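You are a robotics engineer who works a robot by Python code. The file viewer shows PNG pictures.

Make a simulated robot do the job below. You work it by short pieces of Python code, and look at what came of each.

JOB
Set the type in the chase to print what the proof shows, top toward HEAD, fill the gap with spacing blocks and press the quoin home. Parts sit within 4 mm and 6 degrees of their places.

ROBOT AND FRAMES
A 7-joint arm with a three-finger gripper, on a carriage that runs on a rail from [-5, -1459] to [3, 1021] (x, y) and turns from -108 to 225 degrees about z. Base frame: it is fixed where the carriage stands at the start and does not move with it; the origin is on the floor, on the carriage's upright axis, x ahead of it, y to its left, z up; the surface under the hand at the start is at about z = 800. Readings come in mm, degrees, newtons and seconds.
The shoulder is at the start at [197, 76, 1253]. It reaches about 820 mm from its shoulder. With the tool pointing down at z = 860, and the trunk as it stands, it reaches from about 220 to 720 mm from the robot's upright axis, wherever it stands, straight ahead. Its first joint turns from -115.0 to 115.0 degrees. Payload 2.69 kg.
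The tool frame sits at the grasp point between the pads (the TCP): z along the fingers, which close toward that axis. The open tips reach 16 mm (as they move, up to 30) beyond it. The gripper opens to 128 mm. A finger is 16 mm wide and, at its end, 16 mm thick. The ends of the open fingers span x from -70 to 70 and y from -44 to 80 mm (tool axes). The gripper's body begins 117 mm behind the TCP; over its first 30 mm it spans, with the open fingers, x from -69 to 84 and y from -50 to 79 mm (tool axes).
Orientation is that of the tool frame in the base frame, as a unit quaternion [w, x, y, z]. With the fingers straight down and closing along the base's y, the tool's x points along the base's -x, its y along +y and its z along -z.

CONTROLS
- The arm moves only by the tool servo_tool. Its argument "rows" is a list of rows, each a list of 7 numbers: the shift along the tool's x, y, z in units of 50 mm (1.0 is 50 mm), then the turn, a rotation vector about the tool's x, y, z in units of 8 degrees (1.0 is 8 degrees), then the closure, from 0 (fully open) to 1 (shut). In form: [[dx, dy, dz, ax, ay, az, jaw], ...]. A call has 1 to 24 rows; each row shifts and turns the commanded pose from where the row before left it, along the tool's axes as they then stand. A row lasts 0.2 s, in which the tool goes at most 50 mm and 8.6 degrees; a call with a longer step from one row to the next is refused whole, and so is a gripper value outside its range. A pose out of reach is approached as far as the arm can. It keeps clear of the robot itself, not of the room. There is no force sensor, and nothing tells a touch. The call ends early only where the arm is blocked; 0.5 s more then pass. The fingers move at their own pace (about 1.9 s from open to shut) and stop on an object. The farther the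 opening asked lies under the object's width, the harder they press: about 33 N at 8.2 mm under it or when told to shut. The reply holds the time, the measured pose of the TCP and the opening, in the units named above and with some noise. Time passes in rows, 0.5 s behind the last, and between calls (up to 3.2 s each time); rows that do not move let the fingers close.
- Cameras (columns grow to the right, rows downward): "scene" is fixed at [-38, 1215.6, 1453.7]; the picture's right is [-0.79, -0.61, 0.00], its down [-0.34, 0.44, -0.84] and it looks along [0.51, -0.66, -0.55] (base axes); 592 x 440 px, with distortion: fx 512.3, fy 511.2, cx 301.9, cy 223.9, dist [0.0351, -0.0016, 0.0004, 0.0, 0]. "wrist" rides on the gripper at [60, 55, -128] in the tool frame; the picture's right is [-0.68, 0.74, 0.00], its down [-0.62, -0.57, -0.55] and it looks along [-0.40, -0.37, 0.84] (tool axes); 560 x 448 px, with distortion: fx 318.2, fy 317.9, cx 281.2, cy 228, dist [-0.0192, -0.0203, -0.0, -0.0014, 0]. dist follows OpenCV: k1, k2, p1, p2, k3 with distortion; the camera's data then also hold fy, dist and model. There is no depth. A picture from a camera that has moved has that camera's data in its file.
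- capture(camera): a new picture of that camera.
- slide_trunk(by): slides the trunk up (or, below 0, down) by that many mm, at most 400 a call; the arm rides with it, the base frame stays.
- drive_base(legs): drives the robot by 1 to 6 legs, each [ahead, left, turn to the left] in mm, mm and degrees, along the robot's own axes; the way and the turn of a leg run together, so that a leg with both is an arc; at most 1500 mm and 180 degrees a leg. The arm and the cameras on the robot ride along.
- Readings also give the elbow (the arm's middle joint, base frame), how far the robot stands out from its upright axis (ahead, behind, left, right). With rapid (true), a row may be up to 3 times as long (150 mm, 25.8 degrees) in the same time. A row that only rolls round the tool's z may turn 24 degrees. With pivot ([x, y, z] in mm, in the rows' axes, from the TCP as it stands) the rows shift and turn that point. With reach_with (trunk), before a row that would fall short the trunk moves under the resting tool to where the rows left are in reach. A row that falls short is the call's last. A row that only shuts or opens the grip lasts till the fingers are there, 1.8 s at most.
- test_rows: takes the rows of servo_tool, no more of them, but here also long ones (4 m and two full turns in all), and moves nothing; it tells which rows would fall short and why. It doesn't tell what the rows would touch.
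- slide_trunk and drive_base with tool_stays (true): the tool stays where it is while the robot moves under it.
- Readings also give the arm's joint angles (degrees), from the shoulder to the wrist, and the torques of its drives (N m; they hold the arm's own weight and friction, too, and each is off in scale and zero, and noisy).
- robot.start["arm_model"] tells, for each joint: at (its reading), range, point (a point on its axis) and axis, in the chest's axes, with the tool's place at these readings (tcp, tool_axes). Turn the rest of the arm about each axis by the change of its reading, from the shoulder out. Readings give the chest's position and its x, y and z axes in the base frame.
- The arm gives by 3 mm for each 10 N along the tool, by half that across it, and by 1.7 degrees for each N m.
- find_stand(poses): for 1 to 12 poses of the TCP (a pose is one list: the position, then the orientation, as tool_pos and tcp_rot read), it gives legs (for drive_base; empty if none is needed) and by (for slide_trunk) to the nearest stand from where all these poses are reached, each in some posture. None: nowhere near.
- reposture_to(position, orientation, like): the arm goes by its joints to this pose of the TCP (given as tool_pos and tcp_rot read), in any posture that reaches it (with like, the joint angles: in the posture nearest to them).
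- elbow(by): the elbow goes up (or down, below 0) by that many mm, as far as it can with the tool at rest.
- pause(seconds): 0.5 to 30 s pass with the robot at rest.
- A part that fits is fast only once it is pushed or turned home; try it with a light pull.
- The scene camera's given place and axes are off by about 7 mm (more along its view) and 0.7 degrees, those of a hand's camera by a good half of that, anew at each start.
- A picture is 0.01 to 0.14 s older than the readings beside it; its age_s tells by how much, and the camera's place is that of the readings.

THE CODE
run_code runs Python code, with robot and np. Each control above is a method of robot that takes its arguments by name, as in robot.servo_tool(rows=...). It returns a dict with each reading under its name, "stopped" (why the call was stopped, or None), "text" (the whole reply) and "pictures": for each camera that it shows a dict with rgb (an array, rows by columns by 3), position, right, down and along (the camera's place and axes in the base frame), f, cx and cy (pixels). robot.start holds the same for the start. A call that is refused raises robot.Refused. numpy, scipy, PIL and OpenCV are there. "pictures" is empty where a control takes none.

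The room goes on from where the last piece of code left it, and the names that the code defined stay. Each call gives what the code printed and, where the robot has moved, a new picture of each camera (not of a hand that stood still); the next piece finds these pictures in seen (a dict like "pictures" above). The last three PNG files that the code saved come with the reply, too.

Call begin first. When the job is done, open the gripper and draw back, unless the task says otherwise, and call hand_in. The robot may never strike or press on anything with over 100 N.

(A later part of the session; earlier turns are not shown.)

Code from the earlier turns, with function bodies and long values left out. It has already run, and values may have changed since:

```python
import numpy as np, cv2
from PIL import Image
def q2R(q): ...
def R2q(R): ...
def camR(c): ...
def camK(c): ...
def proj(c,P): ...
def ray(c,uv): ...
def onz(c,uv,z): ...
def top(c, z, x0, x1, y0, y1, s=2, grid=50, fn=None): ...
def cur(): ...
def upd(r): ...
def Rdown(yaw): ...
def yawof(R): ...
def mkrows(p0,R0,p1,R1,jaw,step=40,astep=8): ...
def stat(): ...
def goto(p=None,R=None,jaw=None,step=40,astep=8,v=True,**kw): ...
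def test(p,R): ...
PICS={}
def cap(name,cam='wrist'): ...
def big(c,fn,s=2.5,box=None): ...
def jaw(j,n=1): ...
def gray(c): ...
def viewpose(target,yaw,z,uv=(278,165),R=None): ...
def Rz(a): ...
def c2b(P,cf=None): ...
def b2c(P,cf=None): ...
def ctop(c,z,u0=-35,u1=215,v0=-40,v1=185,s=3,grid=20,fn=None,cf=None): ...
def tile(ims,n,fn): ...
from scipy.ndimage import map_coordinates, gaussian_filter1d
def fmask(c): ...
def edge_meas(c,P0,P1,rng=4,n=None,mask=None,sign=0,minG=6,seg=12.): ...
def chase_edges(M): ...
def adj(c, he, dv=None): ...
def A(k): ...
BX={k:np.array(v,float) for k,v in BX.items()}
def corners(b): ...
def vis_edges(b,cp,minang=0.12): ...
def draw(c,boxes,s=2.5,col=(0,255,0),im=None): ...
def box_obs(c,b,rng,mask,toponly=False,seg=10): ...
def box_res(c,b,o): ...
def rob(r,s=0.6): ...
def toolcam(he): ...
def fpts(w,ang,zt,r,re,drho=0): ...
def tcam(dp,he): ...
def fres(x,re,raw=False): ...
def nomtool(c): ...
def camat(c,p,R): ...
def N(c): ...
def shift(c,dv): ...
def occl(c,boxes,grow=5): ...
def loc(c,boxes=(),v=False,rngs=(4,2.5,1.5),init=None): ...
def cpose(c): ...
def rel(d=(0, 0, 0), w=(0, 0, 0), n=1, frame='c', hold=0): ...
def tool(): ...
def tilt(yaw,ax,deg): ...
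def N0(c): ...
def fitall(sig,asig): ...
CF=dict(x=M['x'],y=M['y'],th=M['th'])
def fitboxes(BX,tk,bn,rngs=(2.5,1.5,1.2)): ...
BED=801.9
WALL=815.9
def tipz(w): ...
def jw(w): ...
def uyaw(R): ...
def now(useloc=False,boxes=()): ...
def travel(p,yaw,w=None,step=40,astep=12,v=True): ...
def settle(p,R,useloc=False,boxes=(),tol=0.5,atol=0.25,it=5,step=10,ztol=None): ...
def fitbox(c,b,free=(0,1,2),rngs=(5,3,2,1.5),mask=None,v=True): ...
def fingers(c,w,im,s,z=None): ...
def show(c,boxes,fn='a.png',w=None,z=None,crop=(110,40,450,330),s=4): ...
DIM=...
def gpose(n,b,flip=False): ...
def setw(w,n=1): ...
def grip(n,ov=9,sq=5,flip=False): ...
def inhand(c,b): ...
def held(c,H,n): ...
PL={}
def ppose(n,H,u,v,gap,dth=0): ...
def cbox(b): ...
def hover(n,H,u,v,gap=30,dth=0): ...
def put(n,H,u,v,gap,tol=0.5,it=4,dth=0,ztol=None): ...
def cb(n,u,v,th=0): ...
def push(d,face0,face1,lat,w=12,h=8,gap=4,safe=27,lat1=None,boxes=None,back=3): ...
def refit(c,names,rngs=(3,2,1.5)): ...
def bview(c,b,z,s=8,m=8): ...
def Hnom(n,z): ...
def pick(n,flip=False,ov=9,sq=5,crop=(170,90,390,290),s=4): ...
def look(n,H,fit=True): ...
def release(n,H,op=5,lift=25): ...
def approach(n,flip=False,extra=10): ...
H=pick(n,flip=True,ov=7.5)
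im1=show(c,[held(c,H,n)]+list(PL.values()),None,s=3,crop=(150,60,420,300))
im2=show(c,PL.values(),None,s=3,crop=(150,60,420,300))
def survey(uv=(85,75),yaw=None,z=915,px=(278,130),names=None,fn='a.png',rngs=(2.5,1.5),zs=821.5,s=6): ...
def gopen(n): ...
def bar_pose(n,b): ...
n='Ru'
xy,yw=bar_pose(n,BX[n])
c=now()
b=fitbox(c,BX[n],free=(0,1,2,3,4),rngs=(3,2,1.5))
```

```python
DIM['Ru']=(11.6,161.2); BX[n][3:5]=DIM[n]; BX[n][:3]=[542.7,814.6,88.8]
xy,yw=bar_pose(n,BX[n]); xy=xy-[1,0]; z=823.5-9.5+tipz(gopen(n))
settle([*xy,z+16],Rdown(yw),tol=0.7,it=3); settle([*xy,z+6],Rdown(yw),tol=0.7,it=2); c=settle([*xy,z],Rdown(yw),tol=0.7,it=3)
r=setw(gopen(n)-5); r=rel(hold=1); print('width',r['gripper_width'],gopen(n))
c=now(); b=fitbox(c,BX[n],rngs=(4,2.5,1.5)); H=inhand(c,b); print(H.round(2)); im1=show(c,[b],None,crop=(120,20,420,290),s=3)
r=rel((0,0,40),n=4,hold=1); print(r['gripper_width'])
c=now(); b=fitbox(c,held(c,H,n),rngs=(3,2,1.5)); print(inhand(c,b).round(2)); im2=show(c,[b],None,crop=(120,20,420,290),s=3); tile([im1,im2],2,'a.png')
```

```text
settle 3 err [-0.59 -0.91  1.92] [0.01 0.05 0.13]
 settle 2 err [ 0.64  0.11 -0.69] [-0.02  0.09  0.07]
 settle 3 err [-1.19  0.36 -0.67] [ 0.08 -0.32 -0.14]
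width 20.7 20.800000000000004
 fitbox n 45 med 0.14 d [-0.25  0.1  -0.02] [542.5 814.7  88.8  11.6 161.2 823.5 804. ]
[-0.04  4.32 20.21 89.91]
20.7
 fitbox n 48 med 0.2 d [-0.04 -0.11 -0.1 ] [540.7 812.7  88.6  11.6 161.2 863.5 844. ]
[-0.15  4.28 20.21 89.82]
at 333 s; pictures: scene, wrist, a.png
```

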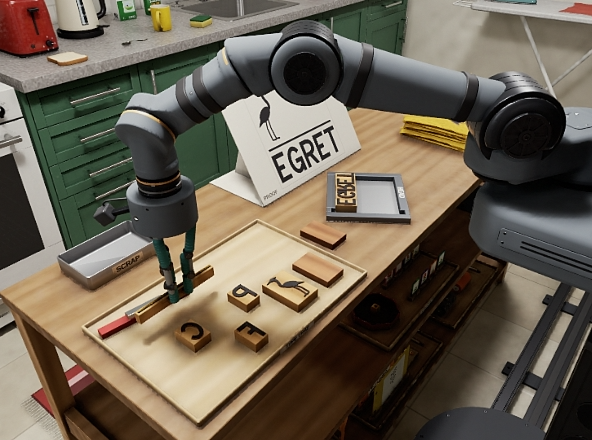

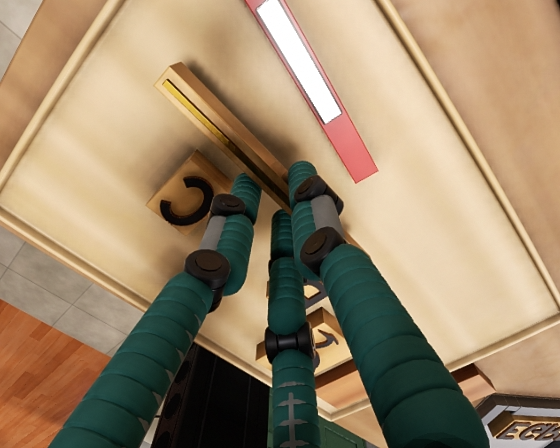

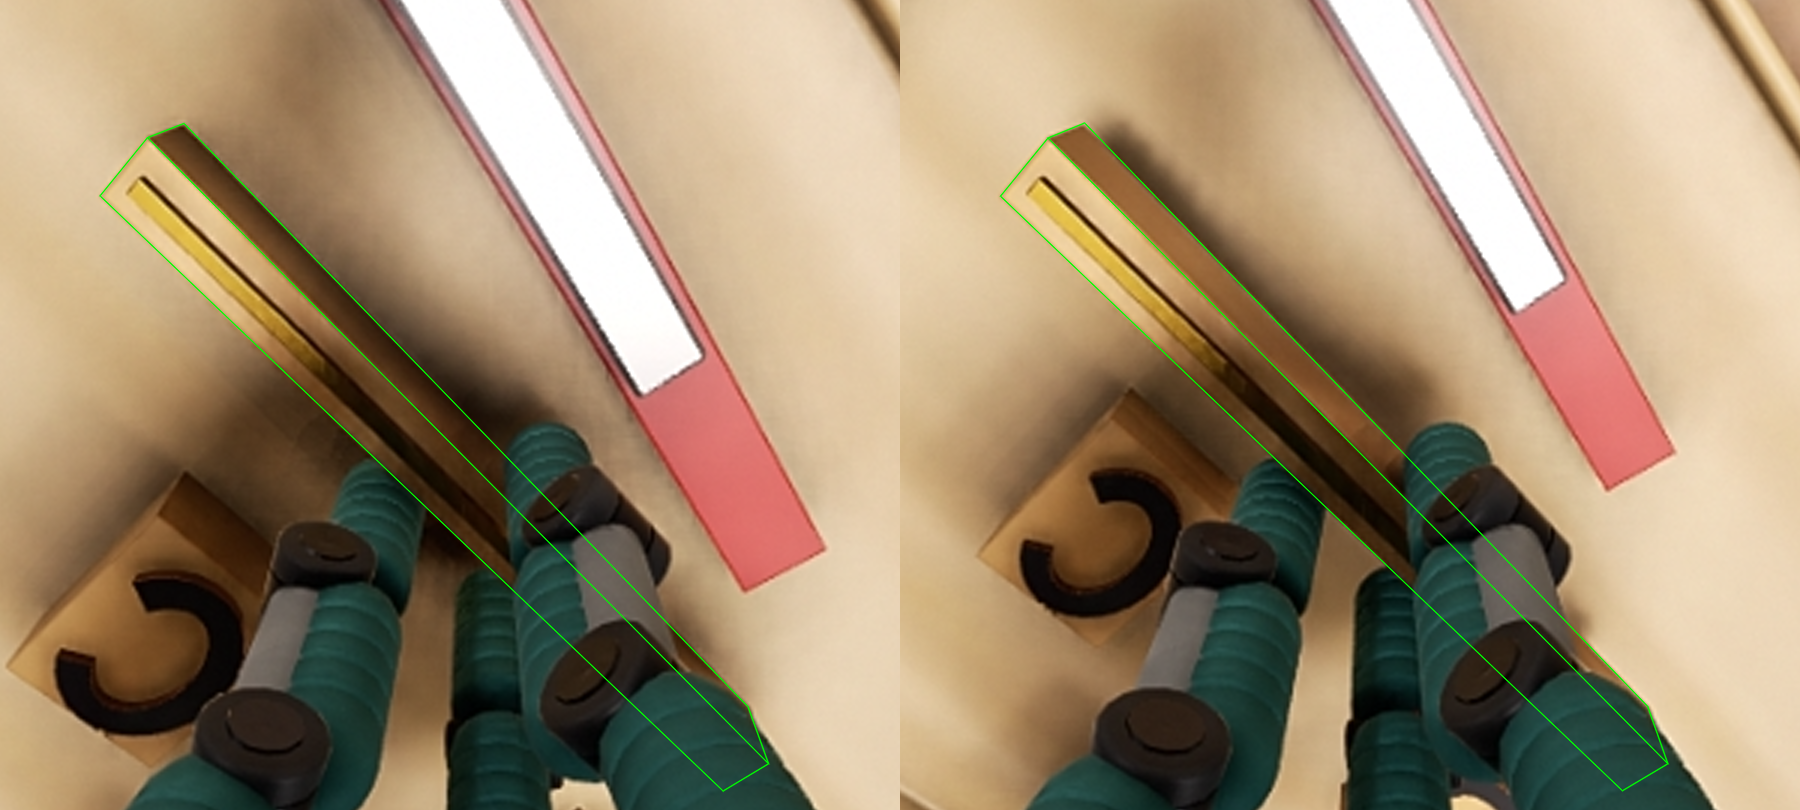

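```python
H=inhand(c,b)
def cbox(b):
    q=b2c([b[0],b[1],0])[0]; th=(b[2]-CF['th']+45)%90-45
    C=b2c(corners(b)[:4]); us=np.sort(C[:,0]); vs=np.sort(C[:,1])
    return np.array([q[0],q[1],th,us[:2].mean(),us[2:].mean(),vs[:2].mean(),vs[2:].mean(),b[6]-BED]).round(2)
c,b=hover(n,H,85,77,dth=90); show(c,[b]+list(PL.values()),s=3,crop=(60,0,520,380));
```

```text
t 340.6 pos [503.7 254.9 913.7] yaw 125.2 zax [ 0.002 -0.001 -1.   ] w 20.7 J [-5.9, 33.0, 34.5, 121.1, -7.1, 27.9, -159.1] base [1.4, 383.7, 0.2]
 loc n 78 med 0.23 dv [-1.12  0.22  0.26 -0.03 -0.05  0.07]
 in hand fit [-0.17  4.27 20.21 89.91]
 chase [ 85.42  77.41   0.     4.82 166.02  71.61  83.21  30.83] w 20.7
at 341 s; pictures: scene, wrist, a.png
```

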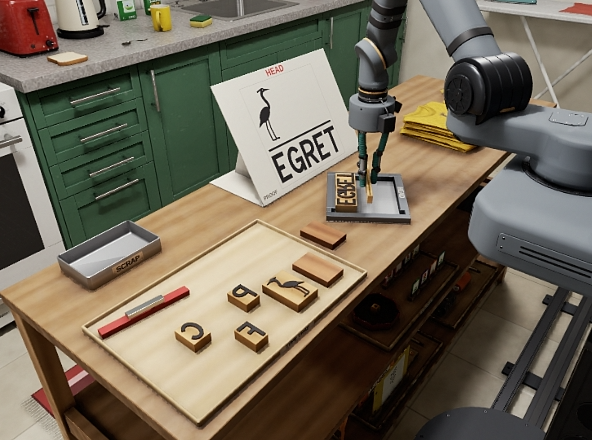

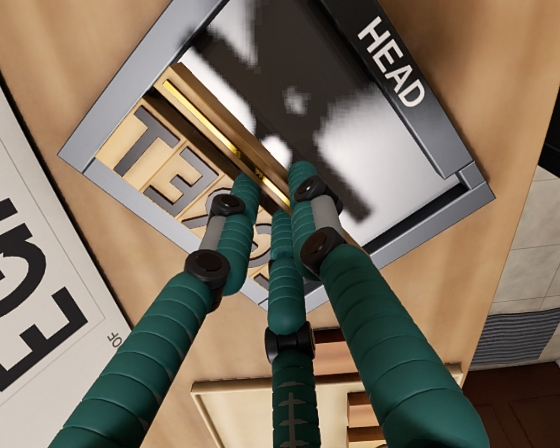

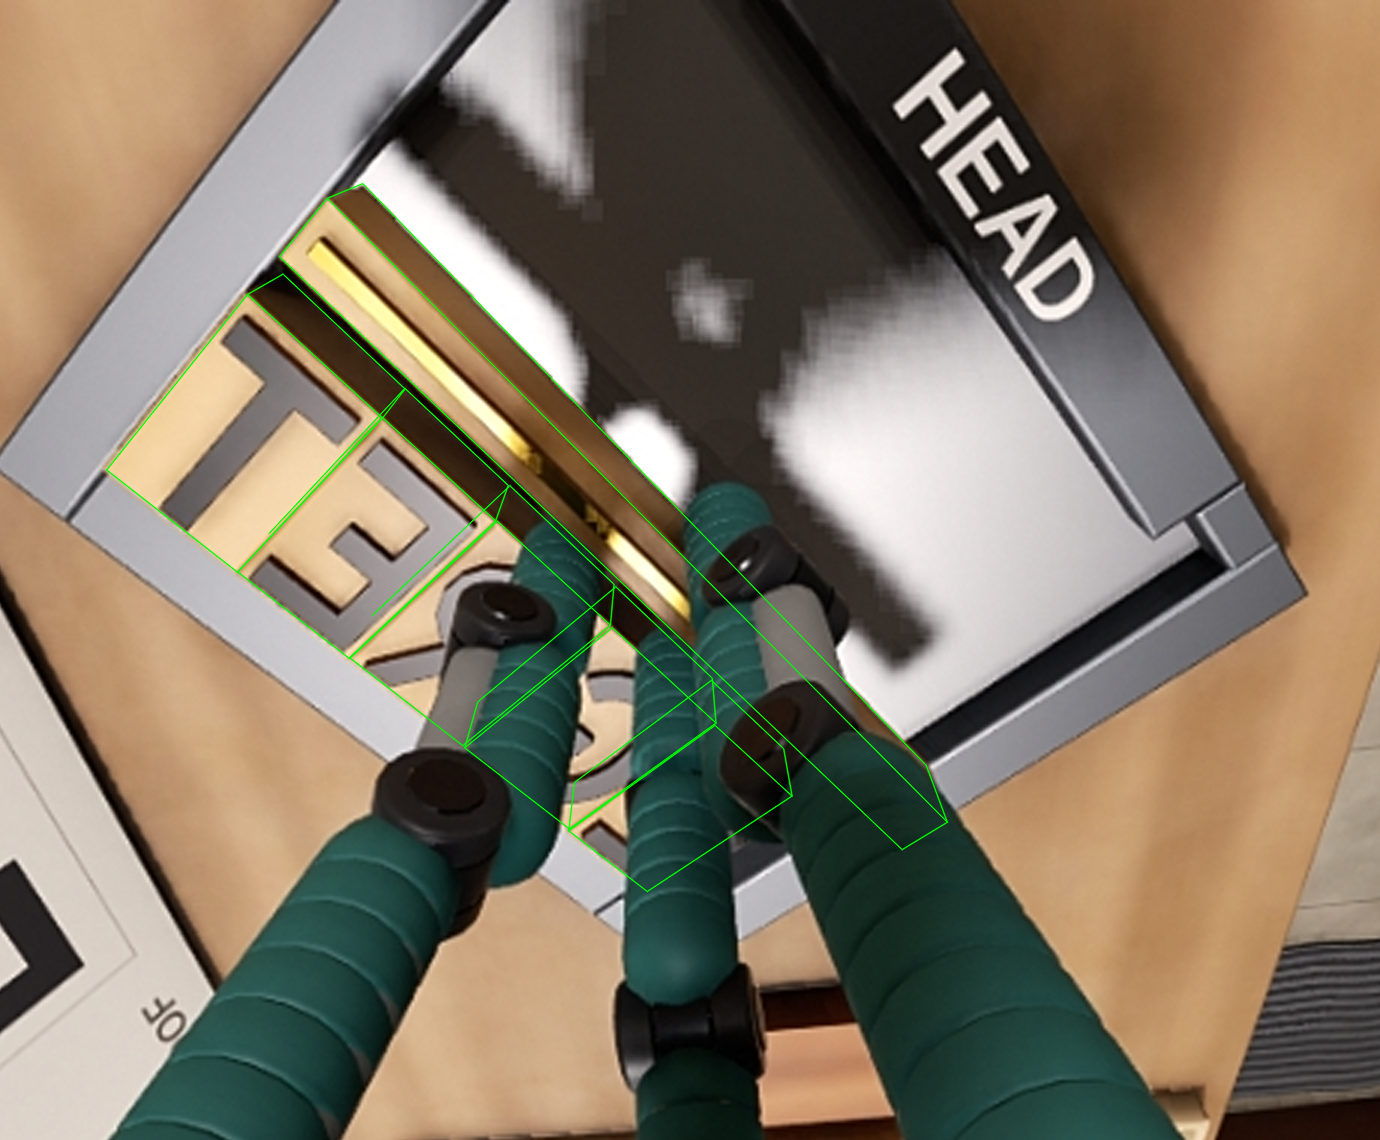

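```python
put(n,H,85,76.5,18,tol=1,it=1,dth=90); put(n,H,84.5,76.5,6,tol=.8,it=2,dth=90); put(n,H,82.6,76.5,0.5,dth=90)
c=release(n,H,op=5); im1=show(c,[PL[n]],None,s=2,crop=(60,0,520,380))
q=cbox(PL[n]); c=push('-v',q[6],61.0,q[0],w=40,h=3,gap=3.5)
PL[n]=cb(n,q[0],56,-90); refit(c,[n],(3,2,1.5)); im2=show(c,[PL[n]],None,s=2,crop=(60,0,520,380)); tile([im1,im2],2,'a.png')
```

```text
settle 1 err [-0.33 -0.55  1.29] [-0.25 -0.11 -0.1 ]
  at [ 85.35  75.9    0.1    4.75 165.95  70.1   81.7   16.71] [-0.04, -0.5, -11.95, -1.66, 0.0, 0.05, 0.07]
 settle 2 err [-0.65  0.23  0.67] [ 0.06  0.32 -0.14]
  at [ 83.85  76.02   0.13   3.25 164.45  70.22  81.82   5.31] [0.17, -0.12, -11.92, -1.79, -0.03, 0.0, 0.01]
 settle 4 err [0.55 0.22 0.04] [0.   0.24 0.  ]
  at [ 82.69  77.01  -0.     2.09 163.29  71.21  82.81   0.45] [0.51, -0.81, -12.04, -1.78, 0.08, 0.17, -0.01]
 opened 25.7
 fitbox n 52 med 0.11 d [ 0.25 -0.17  0.16] [500.8 251.1 305.1  11.6 161.2 821.4 801.9]
Ru [ 82.51  76.93   0.14   1.91 163.11  71.13  82.73   0.  ]
 settle 2 err [-0.02  0.24 -0.18] [-0.05  0.11 -0.19]
 settle 2 err [ 0.38 -0.04  0.08] [-0.1  -0.05 -0.09]
 settle 1 err [-0.69  0.47  0.52] [-0.01  0.01 -0.02]
pusher face at 61.85 target 61.0 lat 82.1 h 2.6 [-1.49, -1.36, -12.51, -2.07, 0.06, -0.2, 0.01] 39.9
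Ru [ 82.77  55.89  -0.2    2.17 163.37  50.09  61.69   0.  ]
at 357 s; pictures: scene, wrist, a.png
```

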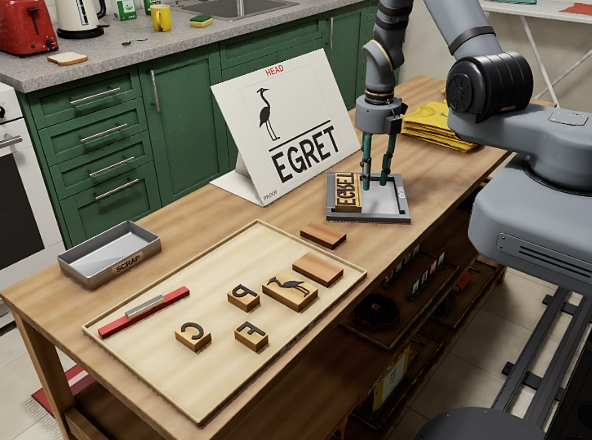

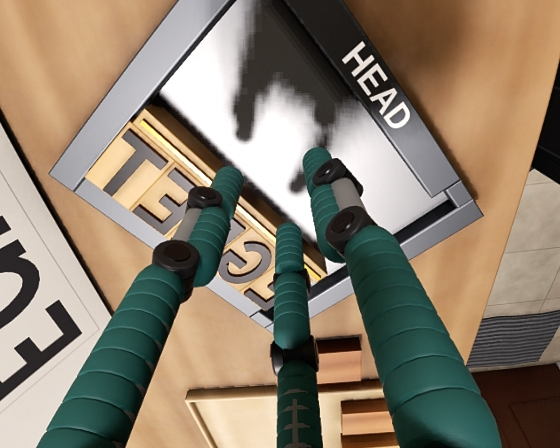

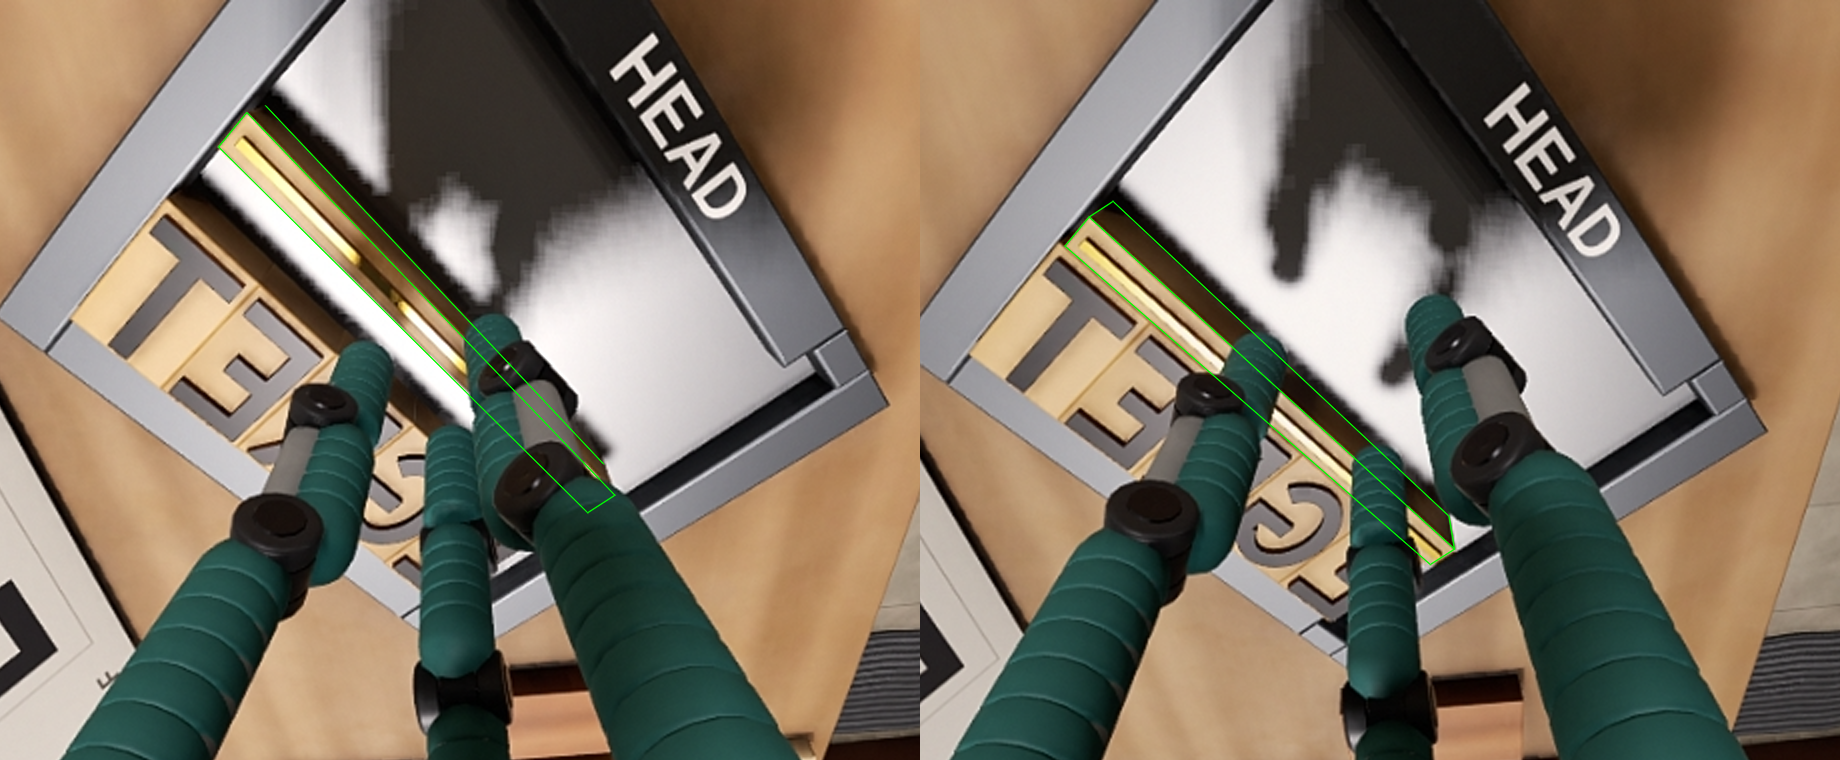

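```python
def prof(c,P0,P1,across,n=9,step=0.1):
    # mean colour profile from P0 to P1 (base coords), averaged +-across
    P0=np.array(P0,float);P1=np.array(P1,float); L=np.linalg.norm(P1-P0); d=(P1-P0)/L; e=np.array([-d[1],d[0],0])
    t=np.arange(0,L,step); out=0
    for a in np.linspace(-across,across,n):
        px=proj(c,P0+t[:,None]*d+a*e)
        out=out+np.stack([map_coordinates(c['rgb'][...,k].astype(float),[px[:,1],px[:,0]],order=3) for k in range(3)],1)/n
    return t,out
c=survey(uv=(85,105),yaw=CF['th']+47.5,z=890,px=(278,90),names=[],zs=WALL,s=6,fn='a.png'); PICS['ch1']=c
print(b2c(c['position']))
p,R=viewpose([*BX['Hn'][:2],824],132,890,uv=(278,80)); travel([*c['p'][:2],915],uyaw(c['R']),v=False); travel([*p[:2],915],132); travel(p,132); rel(hold=2)
c=now(); PICS['hn1']=c; print(c['position'])
for k in ['Hn','S1']: b=fitbox(c,BX[k],free=(0,1,2,3,4),rngs=(3,2,1.5))
Image.fromarray(np.hstack([bview(c,BX[k],BX[k][5],s=10) for k in ['Hn','S1']])).save('b.png')
```

```text
[[  46.98410176  104.26281337 1021.46873626]]
t 365.1 pos [420.9 705.6 919. ] yaw 131.8 zax [ 0.004 -0.002 -1.   ] w 127.8 J [17.1, -77.5, 47.2, 87.5, -14.3, 52.8, -85.0] base [1.4, 383.6, 0.2]
t 366.0 pos [418.7 702.4 889.9] yaw 132.5 zax [-0.002  0.005 -1.   ] w 127.8 J [18.5, -78.8, 50.5, 88.5, -12.1, 47.5, -84.6] base [1.4, 383.6, 0.2]
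[ 414.11183482  620.14020366 1021.10306641]
 fitbox n 34 med 0.19 d [-0.76  0.84 -0.82  0.31 -0.47] [419.  653.2  -1.7  57.5  86.8 823.5 804. ]
numpy/_core/fromnumeric.py:3860: RuntimeWarning: Mean of empty slice.
  return _methods._mean(a, axis=axis, dtype=dtype,
numpy/_core/_methods.py:144: RuntimeWarning: invalid value encountered in scalar divide
  ret = ret.dtype.type(ret / rcount)
 fitbox n 0 med nan d [0. 0. 0. 0. 0.] [418.4 567.7  -1.1  51.9  87.3 819.8 804.6]
at 367 s; pictures: scene, wrist, a.png, b.png
```

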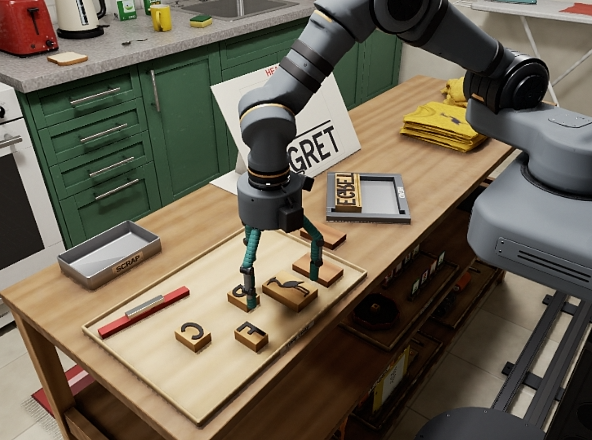

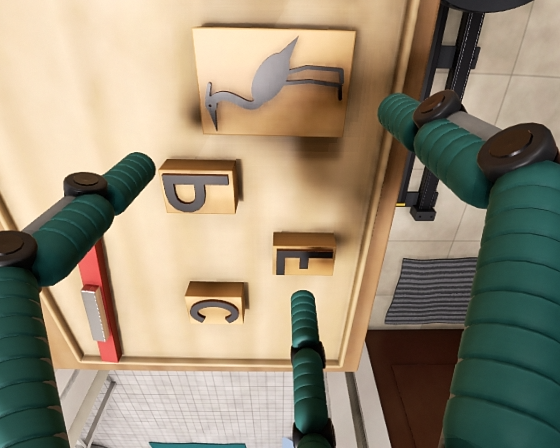

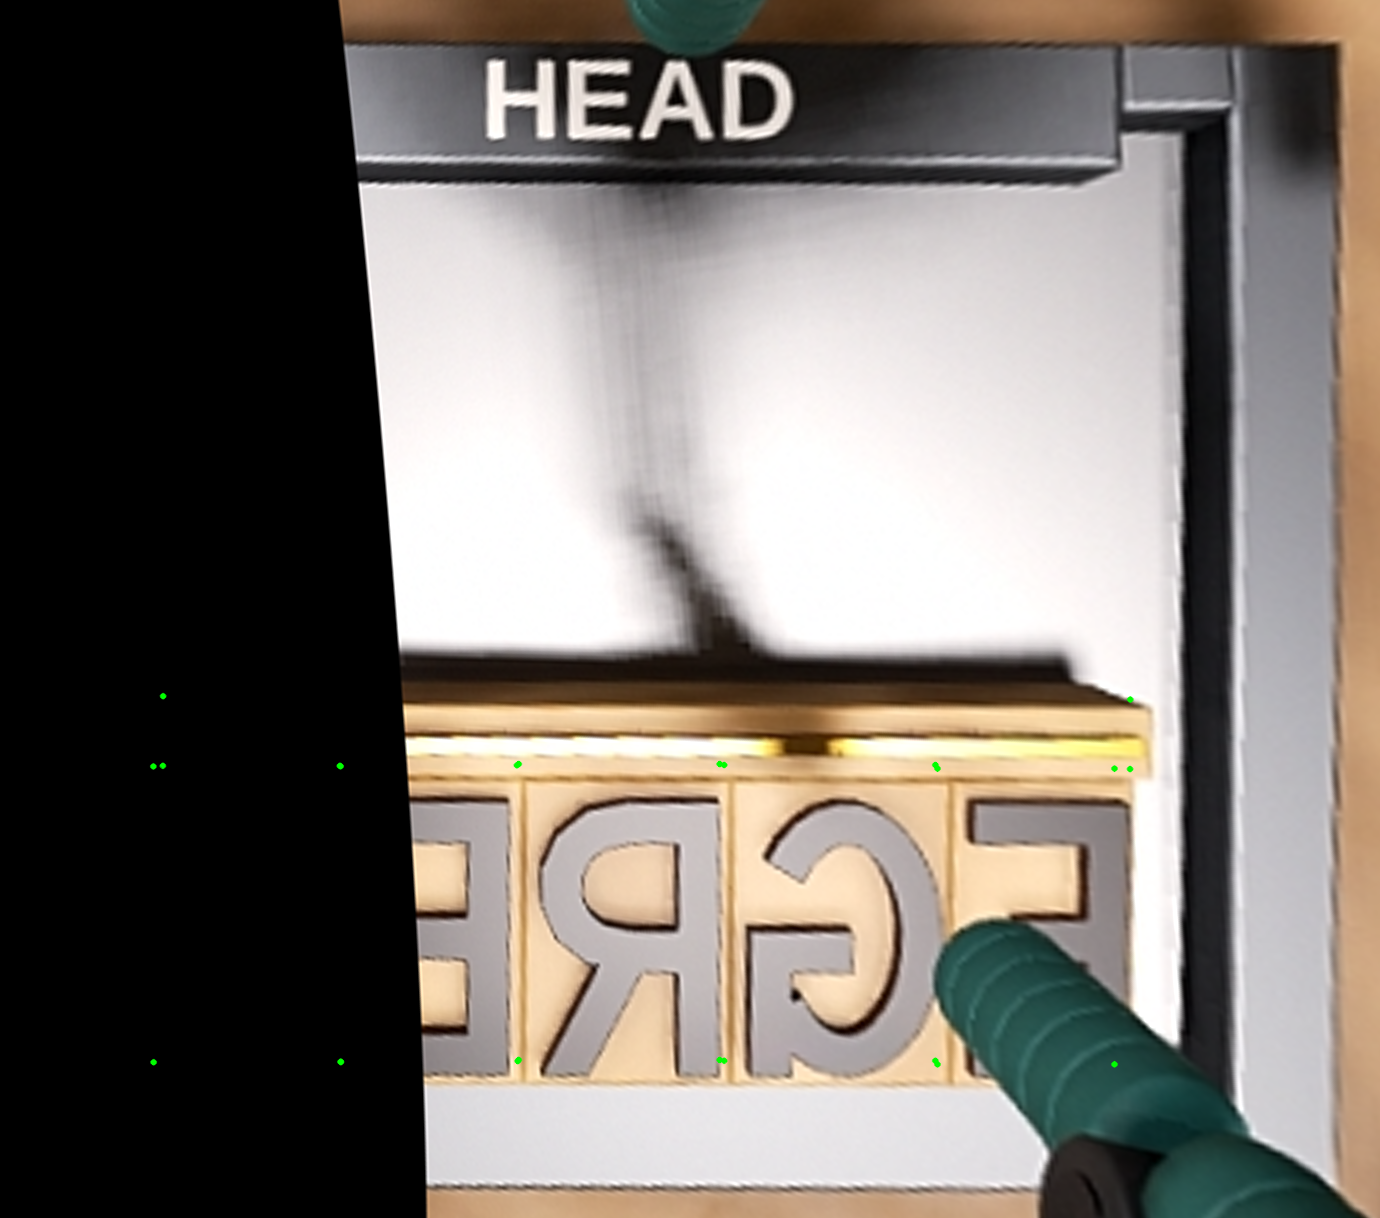

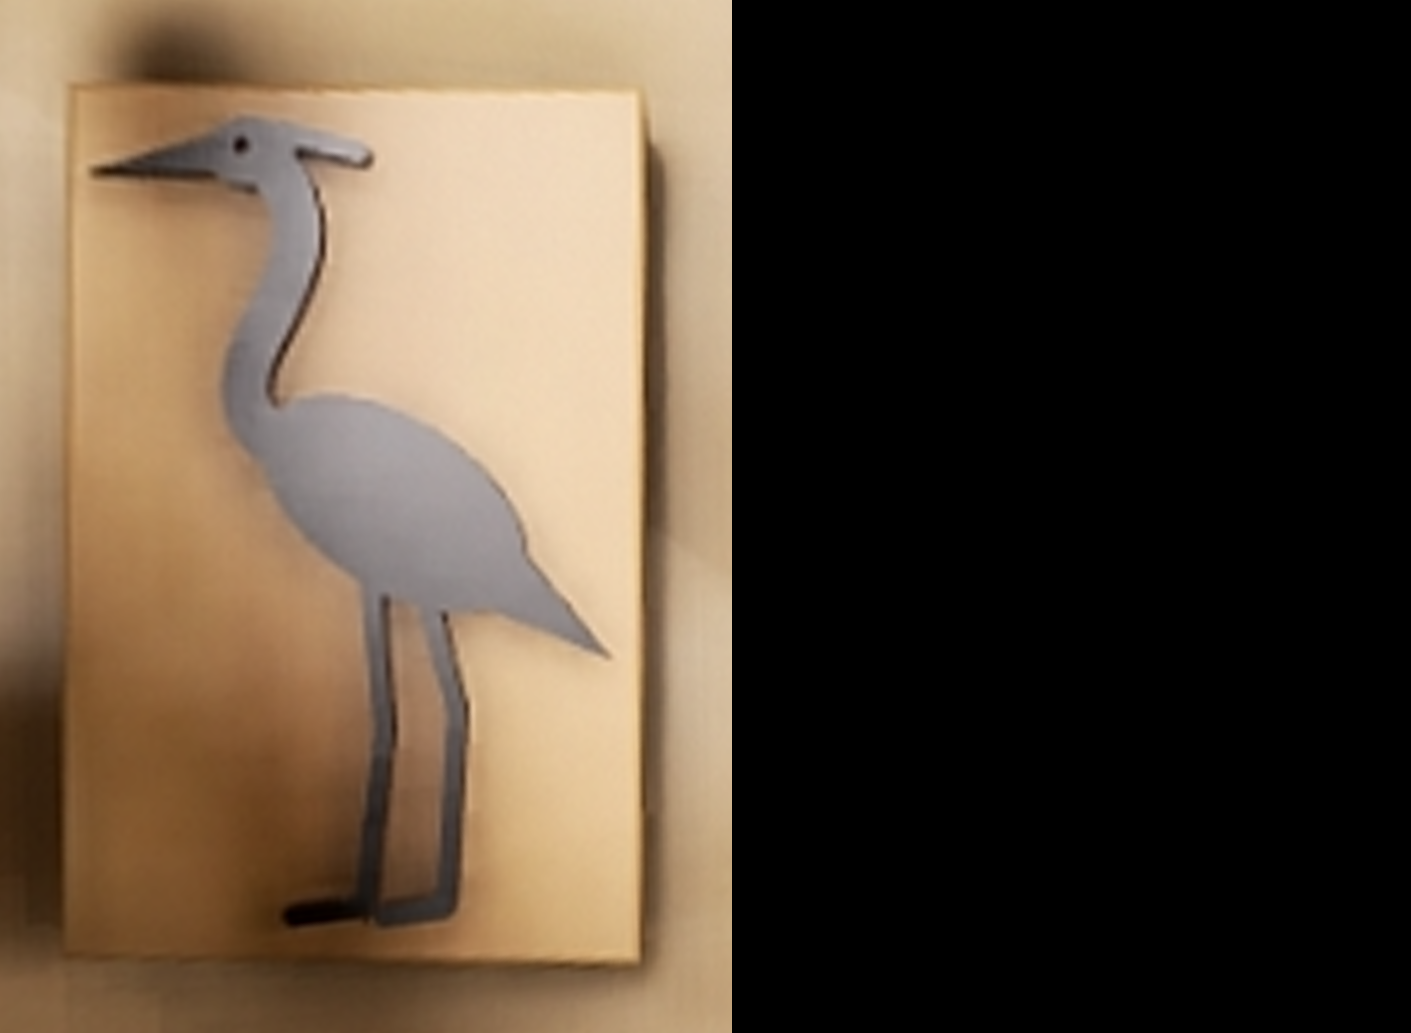

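```python
c=now(); travel([*c['p'][:2],930],30,v=False)
r=upd(robot.drive_base(legs=[[0,-90,0]])); stat()
n='Hn'; DIM[n]=(57.5,87.5); BX[n][3:5]=DIM[n]
for k in ['S1','S2']: DIM[k]=(51.9,87.5); BX[k][3:5]=DIM[k]
c=approach(n); H=pick(n,ov=8,crop=(130,50,430,330),s=3)
```

```text
t 371.3 pos [416.2 616.5 928.8] yaw 30.0 zax [ 0.001 -0.004 -1.   ] w 127.8 J [17.6, -78.4, 44.4, 87.5, -15.2, 56.5, 16.1] base [1.4, 294.5, -0.1]
t 376.9 pos [429.  652.9 871.6] yaw -90.9 zax [ 0.004  0.007 -1.   ] w 79.3 J [17.1, -78.5, 57.6, 75.3, -14.3, 54.5, 137.9] base [1.4, 294.2, -0.1]
 fitbox n 42 med 0.08 d [ 1.15 -0.25 -0.26] [420.9 652.1  -1.2  57.5  87.5 823.5 804. ]
 settle 2 err [-0.58 -0.08 -0.17] [-0.    0.06 -0.09]
 settle 4 err [-0.02  1.36 -1.26] [ 0.07  0.11 -0.1 ]
width 67.6 expected 68.9 [0.32, -0.26, -15.83, -4.04, 0.04, 0.06, 0.0]
67.6
 fitbox n 30 med 0.21 d [ 0.84 -0.36  0.  ] [421.  651.7  -1.1  57.5  87.5 862.8 843.3]
in hand [-0.34 -8.47 22.63  0.  ] nominal [ 0.   -9.31 22.62  0.  ]
at 384 s; pictures: scene, wrist, b.png
```

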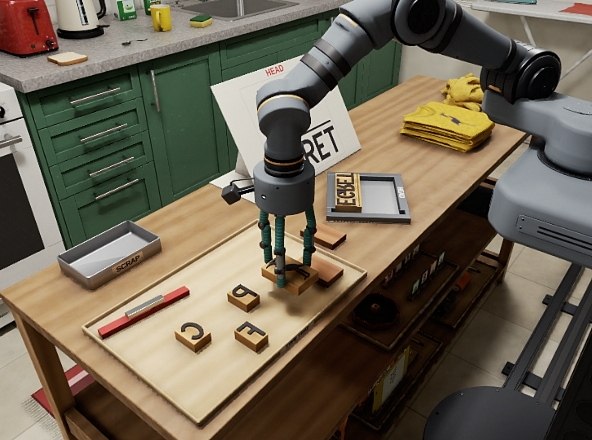

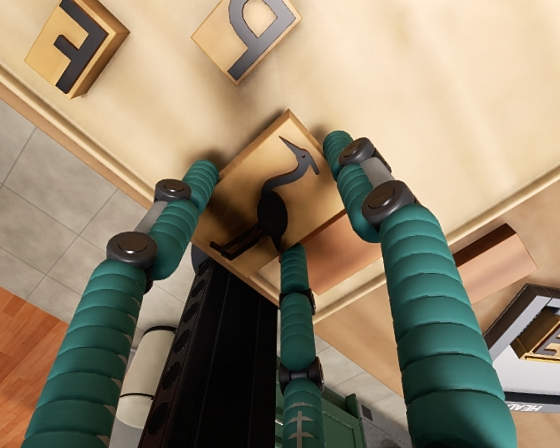

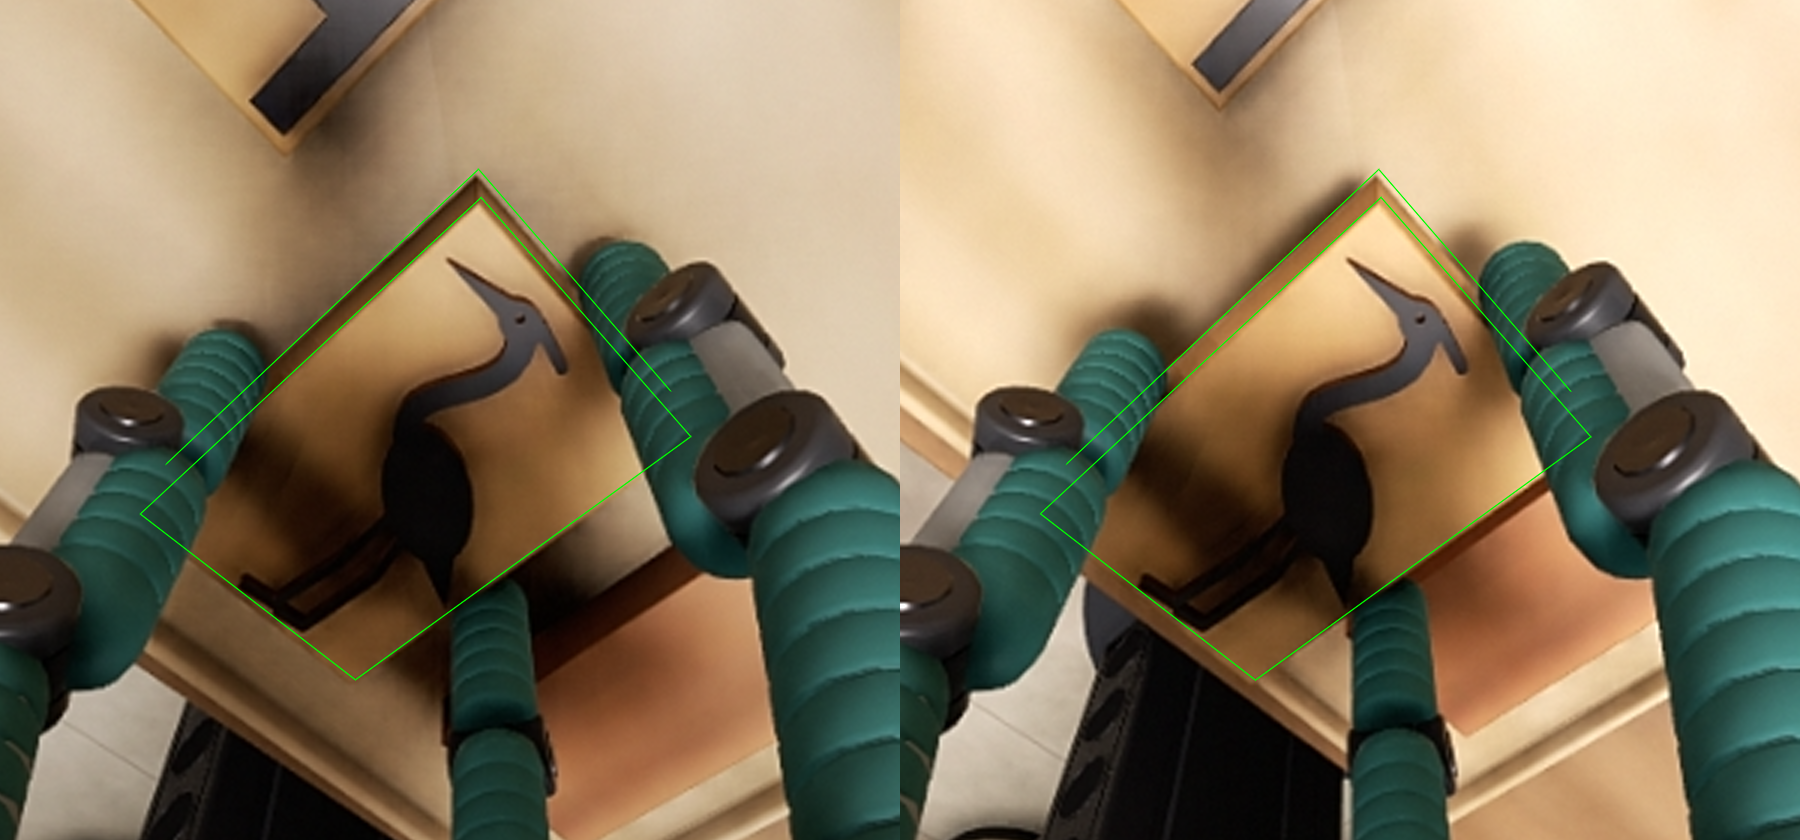

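```python
H[1]=-9.9
c,b=hover(n,H,135.5,107.5,gap=28); stat()
show(c,[b],s=5,crop=(150,70,400,320));
b2=fitbox(c,b,free=(0,1,2,4),rngs=(1.5,1.2)); print(inhand(c,b2).round(2))
```

```text
t 391.8 pos [437.4 276.4 910.6] yaw 124.7 zax [ 0.     0.004 -1.   ] w 67.6 J [52.3, -72.5, 29.4, 126.5, -6.2, 27.9, -112.2] base [1.4, 294.2, -0.1]
 loc n 58 med 0.36 dv [ 0.99 -0.28 -0.03 -0.   -0.04 -0.01]
 in hand fit [ -0.31 -10.46  22.63   0.29]
 chase [134.74 108.83  -0.28 105.99 163.49  65.08 152.58  27.52] w 67.6
t 392.6 pos [436.4 269.8 871.6] yaw 124.7 zax [ 0.004 -0.002 -1.   ] w 67.6 J [53.3, -73.1, 38.1, 127.1, -4.8, 16.9, -108.6] base [1.4, 294.2, -0.1]
 fitbox n 37 med 0.34 d [0.34 0.68 0.44 0.81] [445.1 276.3 215.1  57.5  88.3 848.9 829.4]
[ -0.37 -10.57  22.63   0.44]
at 393 s; pictures: scene, wrist, a.png
```

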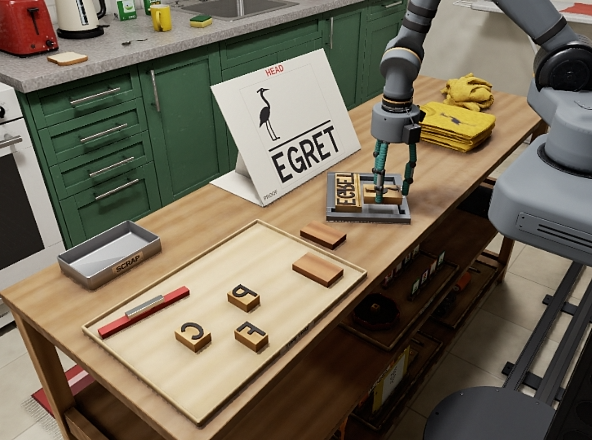

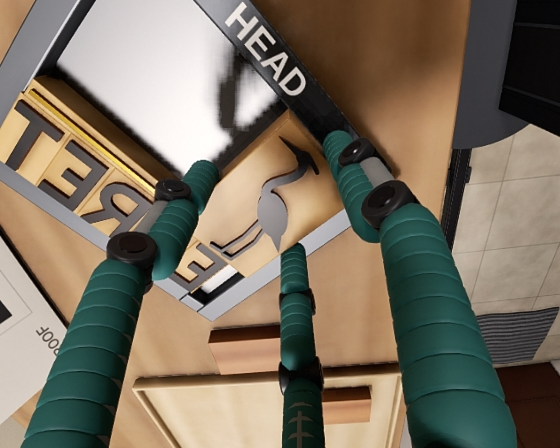

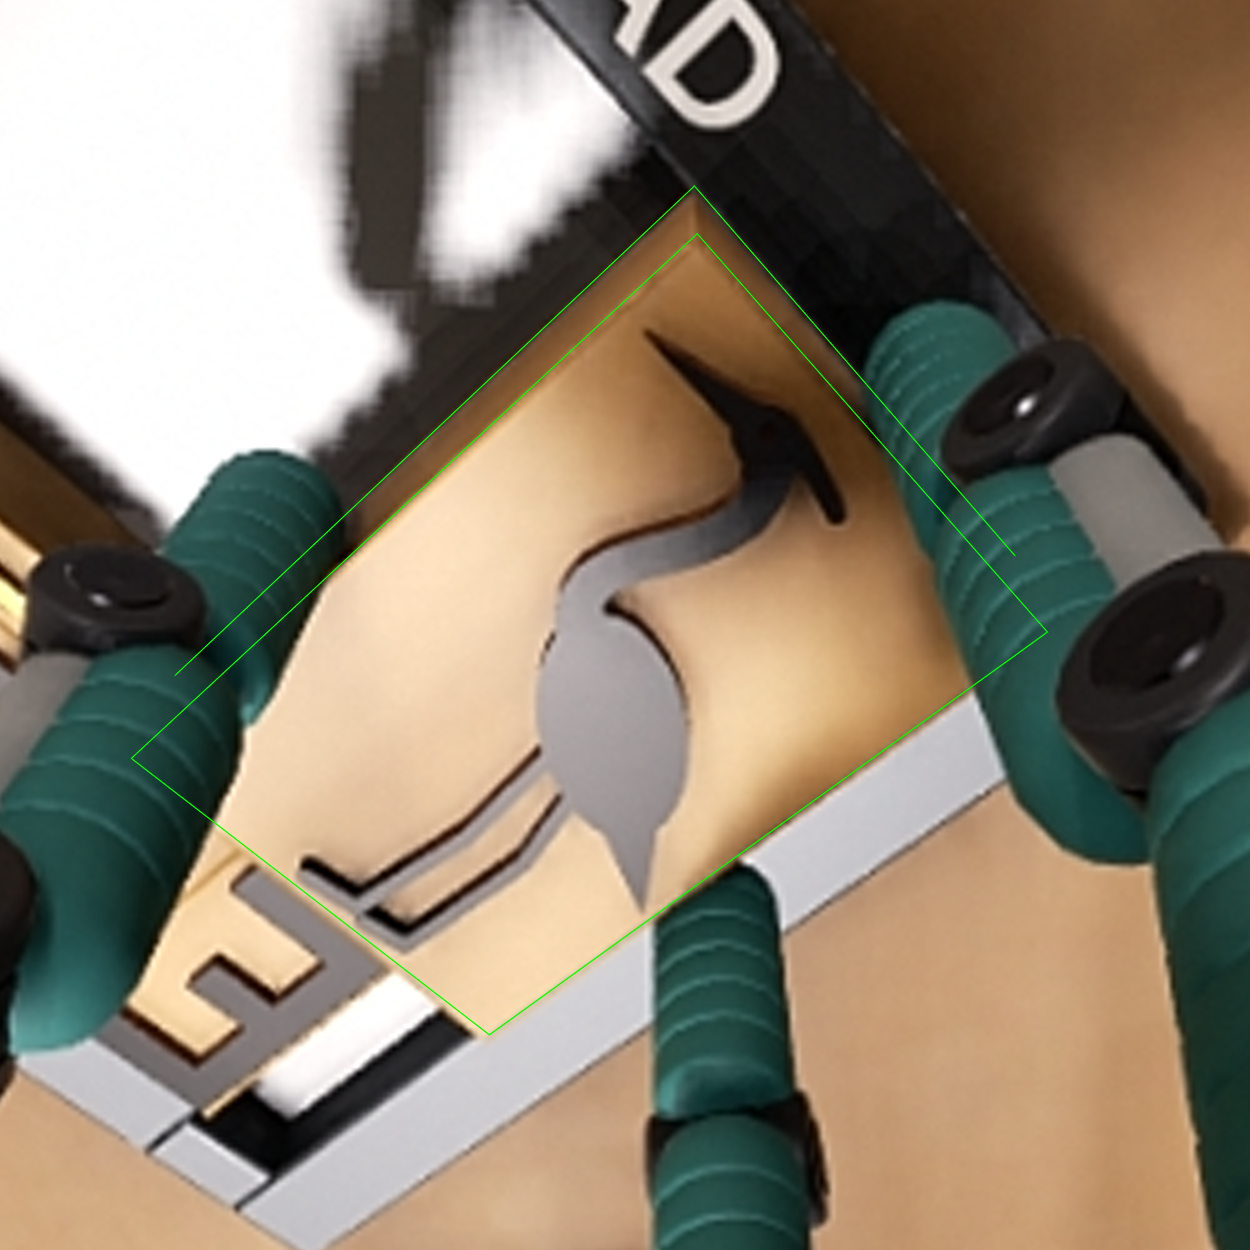

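```python
H=np.array([-0.3,-10.4,22.63,0.25]); DIM[n]=(57.5,87.9); BX[n][3:5]=DIM[n]
class Trk:
    """keeps an averaged estimate of the commanded pose of the held piece (u,v,gap,yaw,tilt u,tilt v)"""
    def __init__(s,n,H,dth=0): s.n=n; s.H=H; s.cum=np.zeros(6); s.S=[]; s.dth=dth
    def meas(s,add=True):
        c0=now(); c=loc(PICS['x'],list(PL.values())+[held(c0,s.H,s.n)]); q=cbox(held(c,s.H,s.n)); za=c['R'][:,2]@Rz(CF['th'])
        m=np.array([q[0],q[1],q[7],np.degrees(za[1]),-np.degrees(za[0]),q[2]]); s.c=c; s.m=m
        if add: s.S.append(m-s.cum)
        return m
    def est(s): return np.mean(s.S[-6:],0)+s.cum
    def go(s,u,v,gap,add=True,n=None,yaw=0):
        e=np.array([u,v,gap,0,0,yaw])-s.est(); n=n or int(max(2,np.ceil(np.linalg.norm(e[:3])/2.5)))
        r=rel(e[:3],e[3:],n=n,hold=1); s.cum+=e; m=s.meas(add)
        print('cmd',np.round([u,v,gap],1),'meas',m.round(2),'tq',r['joint torques'],'w',r['gripper_width']); return m
tk_=Trk(n,H); tk_.meas()
for g in [25,22,19.5,17.5,17]: tk_.go(135.5,108.6,g)
tk_.go(135.5,107,17); tk_.go(135.5,105.3,17,add=False)
c=tk_.c; b=held(c,H,n); b2=fitbox(c,b,rngs=(1.5,1.2)); print(inhand(c,b2).round(2)); show(c,[b],s=5,crop=(150,70,400,320));
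```

```text
cmd [135.5 108.6  25. ] meas [135.1  108.94  25.86  -0.06   0.1   -0.07] tq [-0.33, 0.03, -11.56, -2.28, 0.0, 0.11, 0.04] w 67.6
cmd [135.5 108.6  22. ] meas [134.09 108.91  22.44   0.12   0.05   0.21] tq [0.06, -0.84, -11.68, -1.64, 0.09, -0.06, 0.05] w 67.6
cmd [135.5 108.6  19.5] meas [134.12 108.11  19.72   0.2    0.12   0.27] tq [0.46, -0.59, -11.36, -1.49, 0.09, -0.05, 0.02] w 67.6
cmd [135.5 108.6  17.5] meas [134.97 108.25  18.25   0.2    0.14   0.21] tq [-0.34, -0.87, -11.3, -1.66, -0.02, 0.02, -0.03] w 67.6
cmd [135.5 108.6  17. ] meas [135.08 108.86  17.99   0.18   0.11   0.28] tq [-0.15, 0.56, -10.94, -2.26, -0.09, 0.13, 0.02] w 67.6
cmd [135.5 107.   17. ] meas [133.99 106.14  18.79   0.21   0.04   0.3 ] tq [-0.31, 0.15, -11.29, -2.1, 0.04, -0.01, 0.04] w 67.6
cmd [135.5 105.3  17. ] meas [134.85 104.71  18.08   0.31   0.1    0.27] tq [-0.2, -0.61, -11.47, -2.73, 0.12, -0.72, -0.04] w 67.6
 fitbox n 36 med 0.19 d [ 0.12  0.08 -0.19] [448.2 278.2 215.1  57.5  87.9 839.5 820. ]
[ -0.29 -10.54  22.63   0.06]
at 399 s; pictures: scene, wrist, a.png
```

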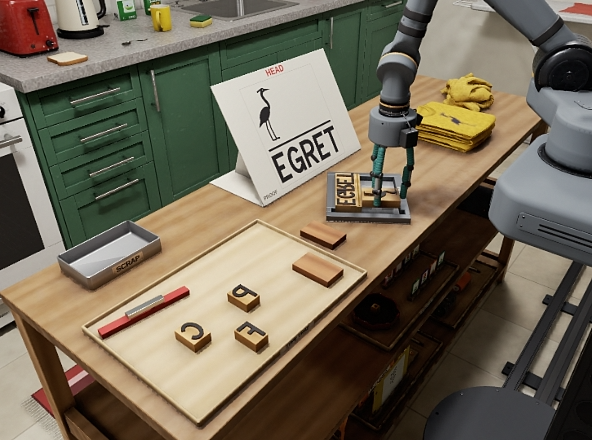

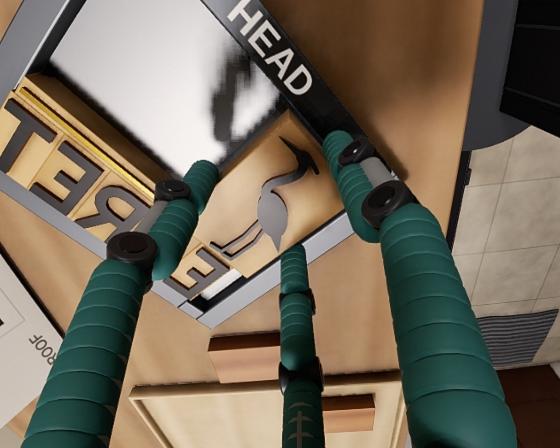

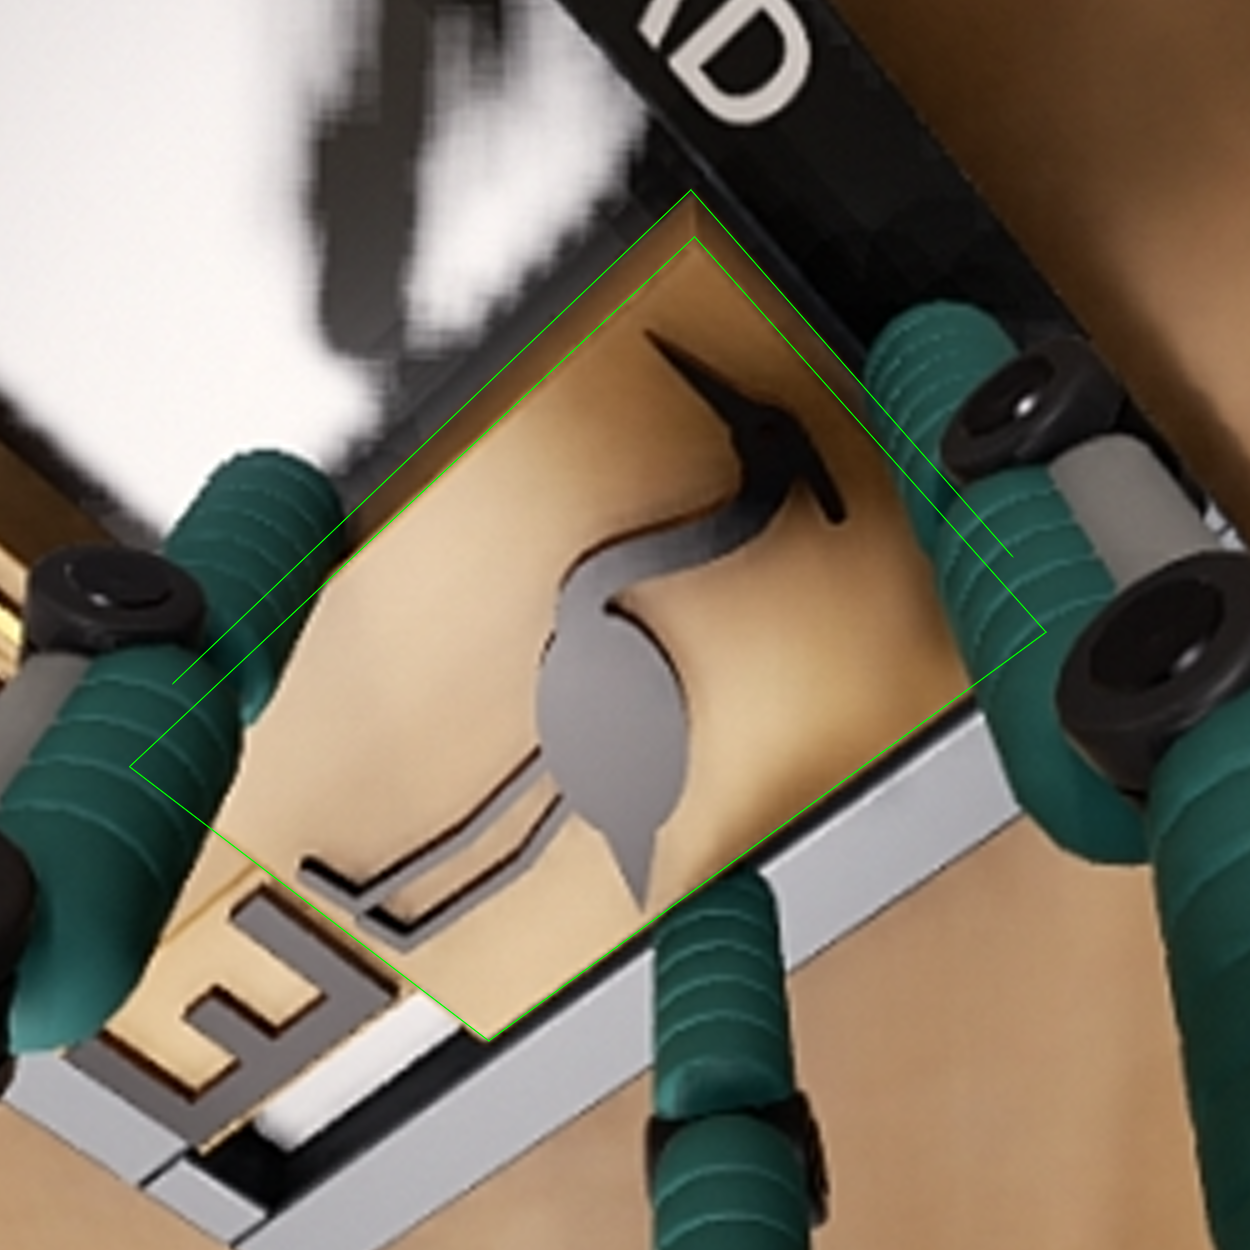

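```python
for g in [14.5,12.5,10.5]:
    m=tk_.go(135.8,105.6,g,add=False)
    if m[2]-g>2.2: print('lag'); break
c=tk_.c; b=held(c,H,n); b2=fitbox(c,b,rngs=(2,1.5,1.2)); print(inhand(c,b2).round(2)); show(c,[b],s=5,crop=(150,70,400,320));
```

```text
cmd [135.8 105.6  14.5] meas [136.44 104.82  13.86   0.24   0.08   0.3 ] tq [0.26, -0.61, -11.51, -1.53, 0.09, -0.09, -0.02] w 67.6
cmd [135.8 105.6  12.5] meas [136.33 104.84  13.7    0.24   0.06   0.31] tq [-0.32, -0.11, -11.46, -2.07, -0.01, 0.03, 0.03] w 67.6
cmd [135.8 105.6  10.5] meas [135.78 105.1   12.1   -0.12   0.07  -0.17] tq [-0.24, -1.0, -12.09, -1.98, 0.14, -0.3, 0.03] w 67.6
 fitbox n 38 med 0.24 d [ 0.14  0.13 -0.06] [447.4 278.8 214.8  57.5  87.9 833.5 814. ]
[ -0.32 -10.59  22.63   0.19]
at 401 s; pictures: scene, wrist, a.png
```

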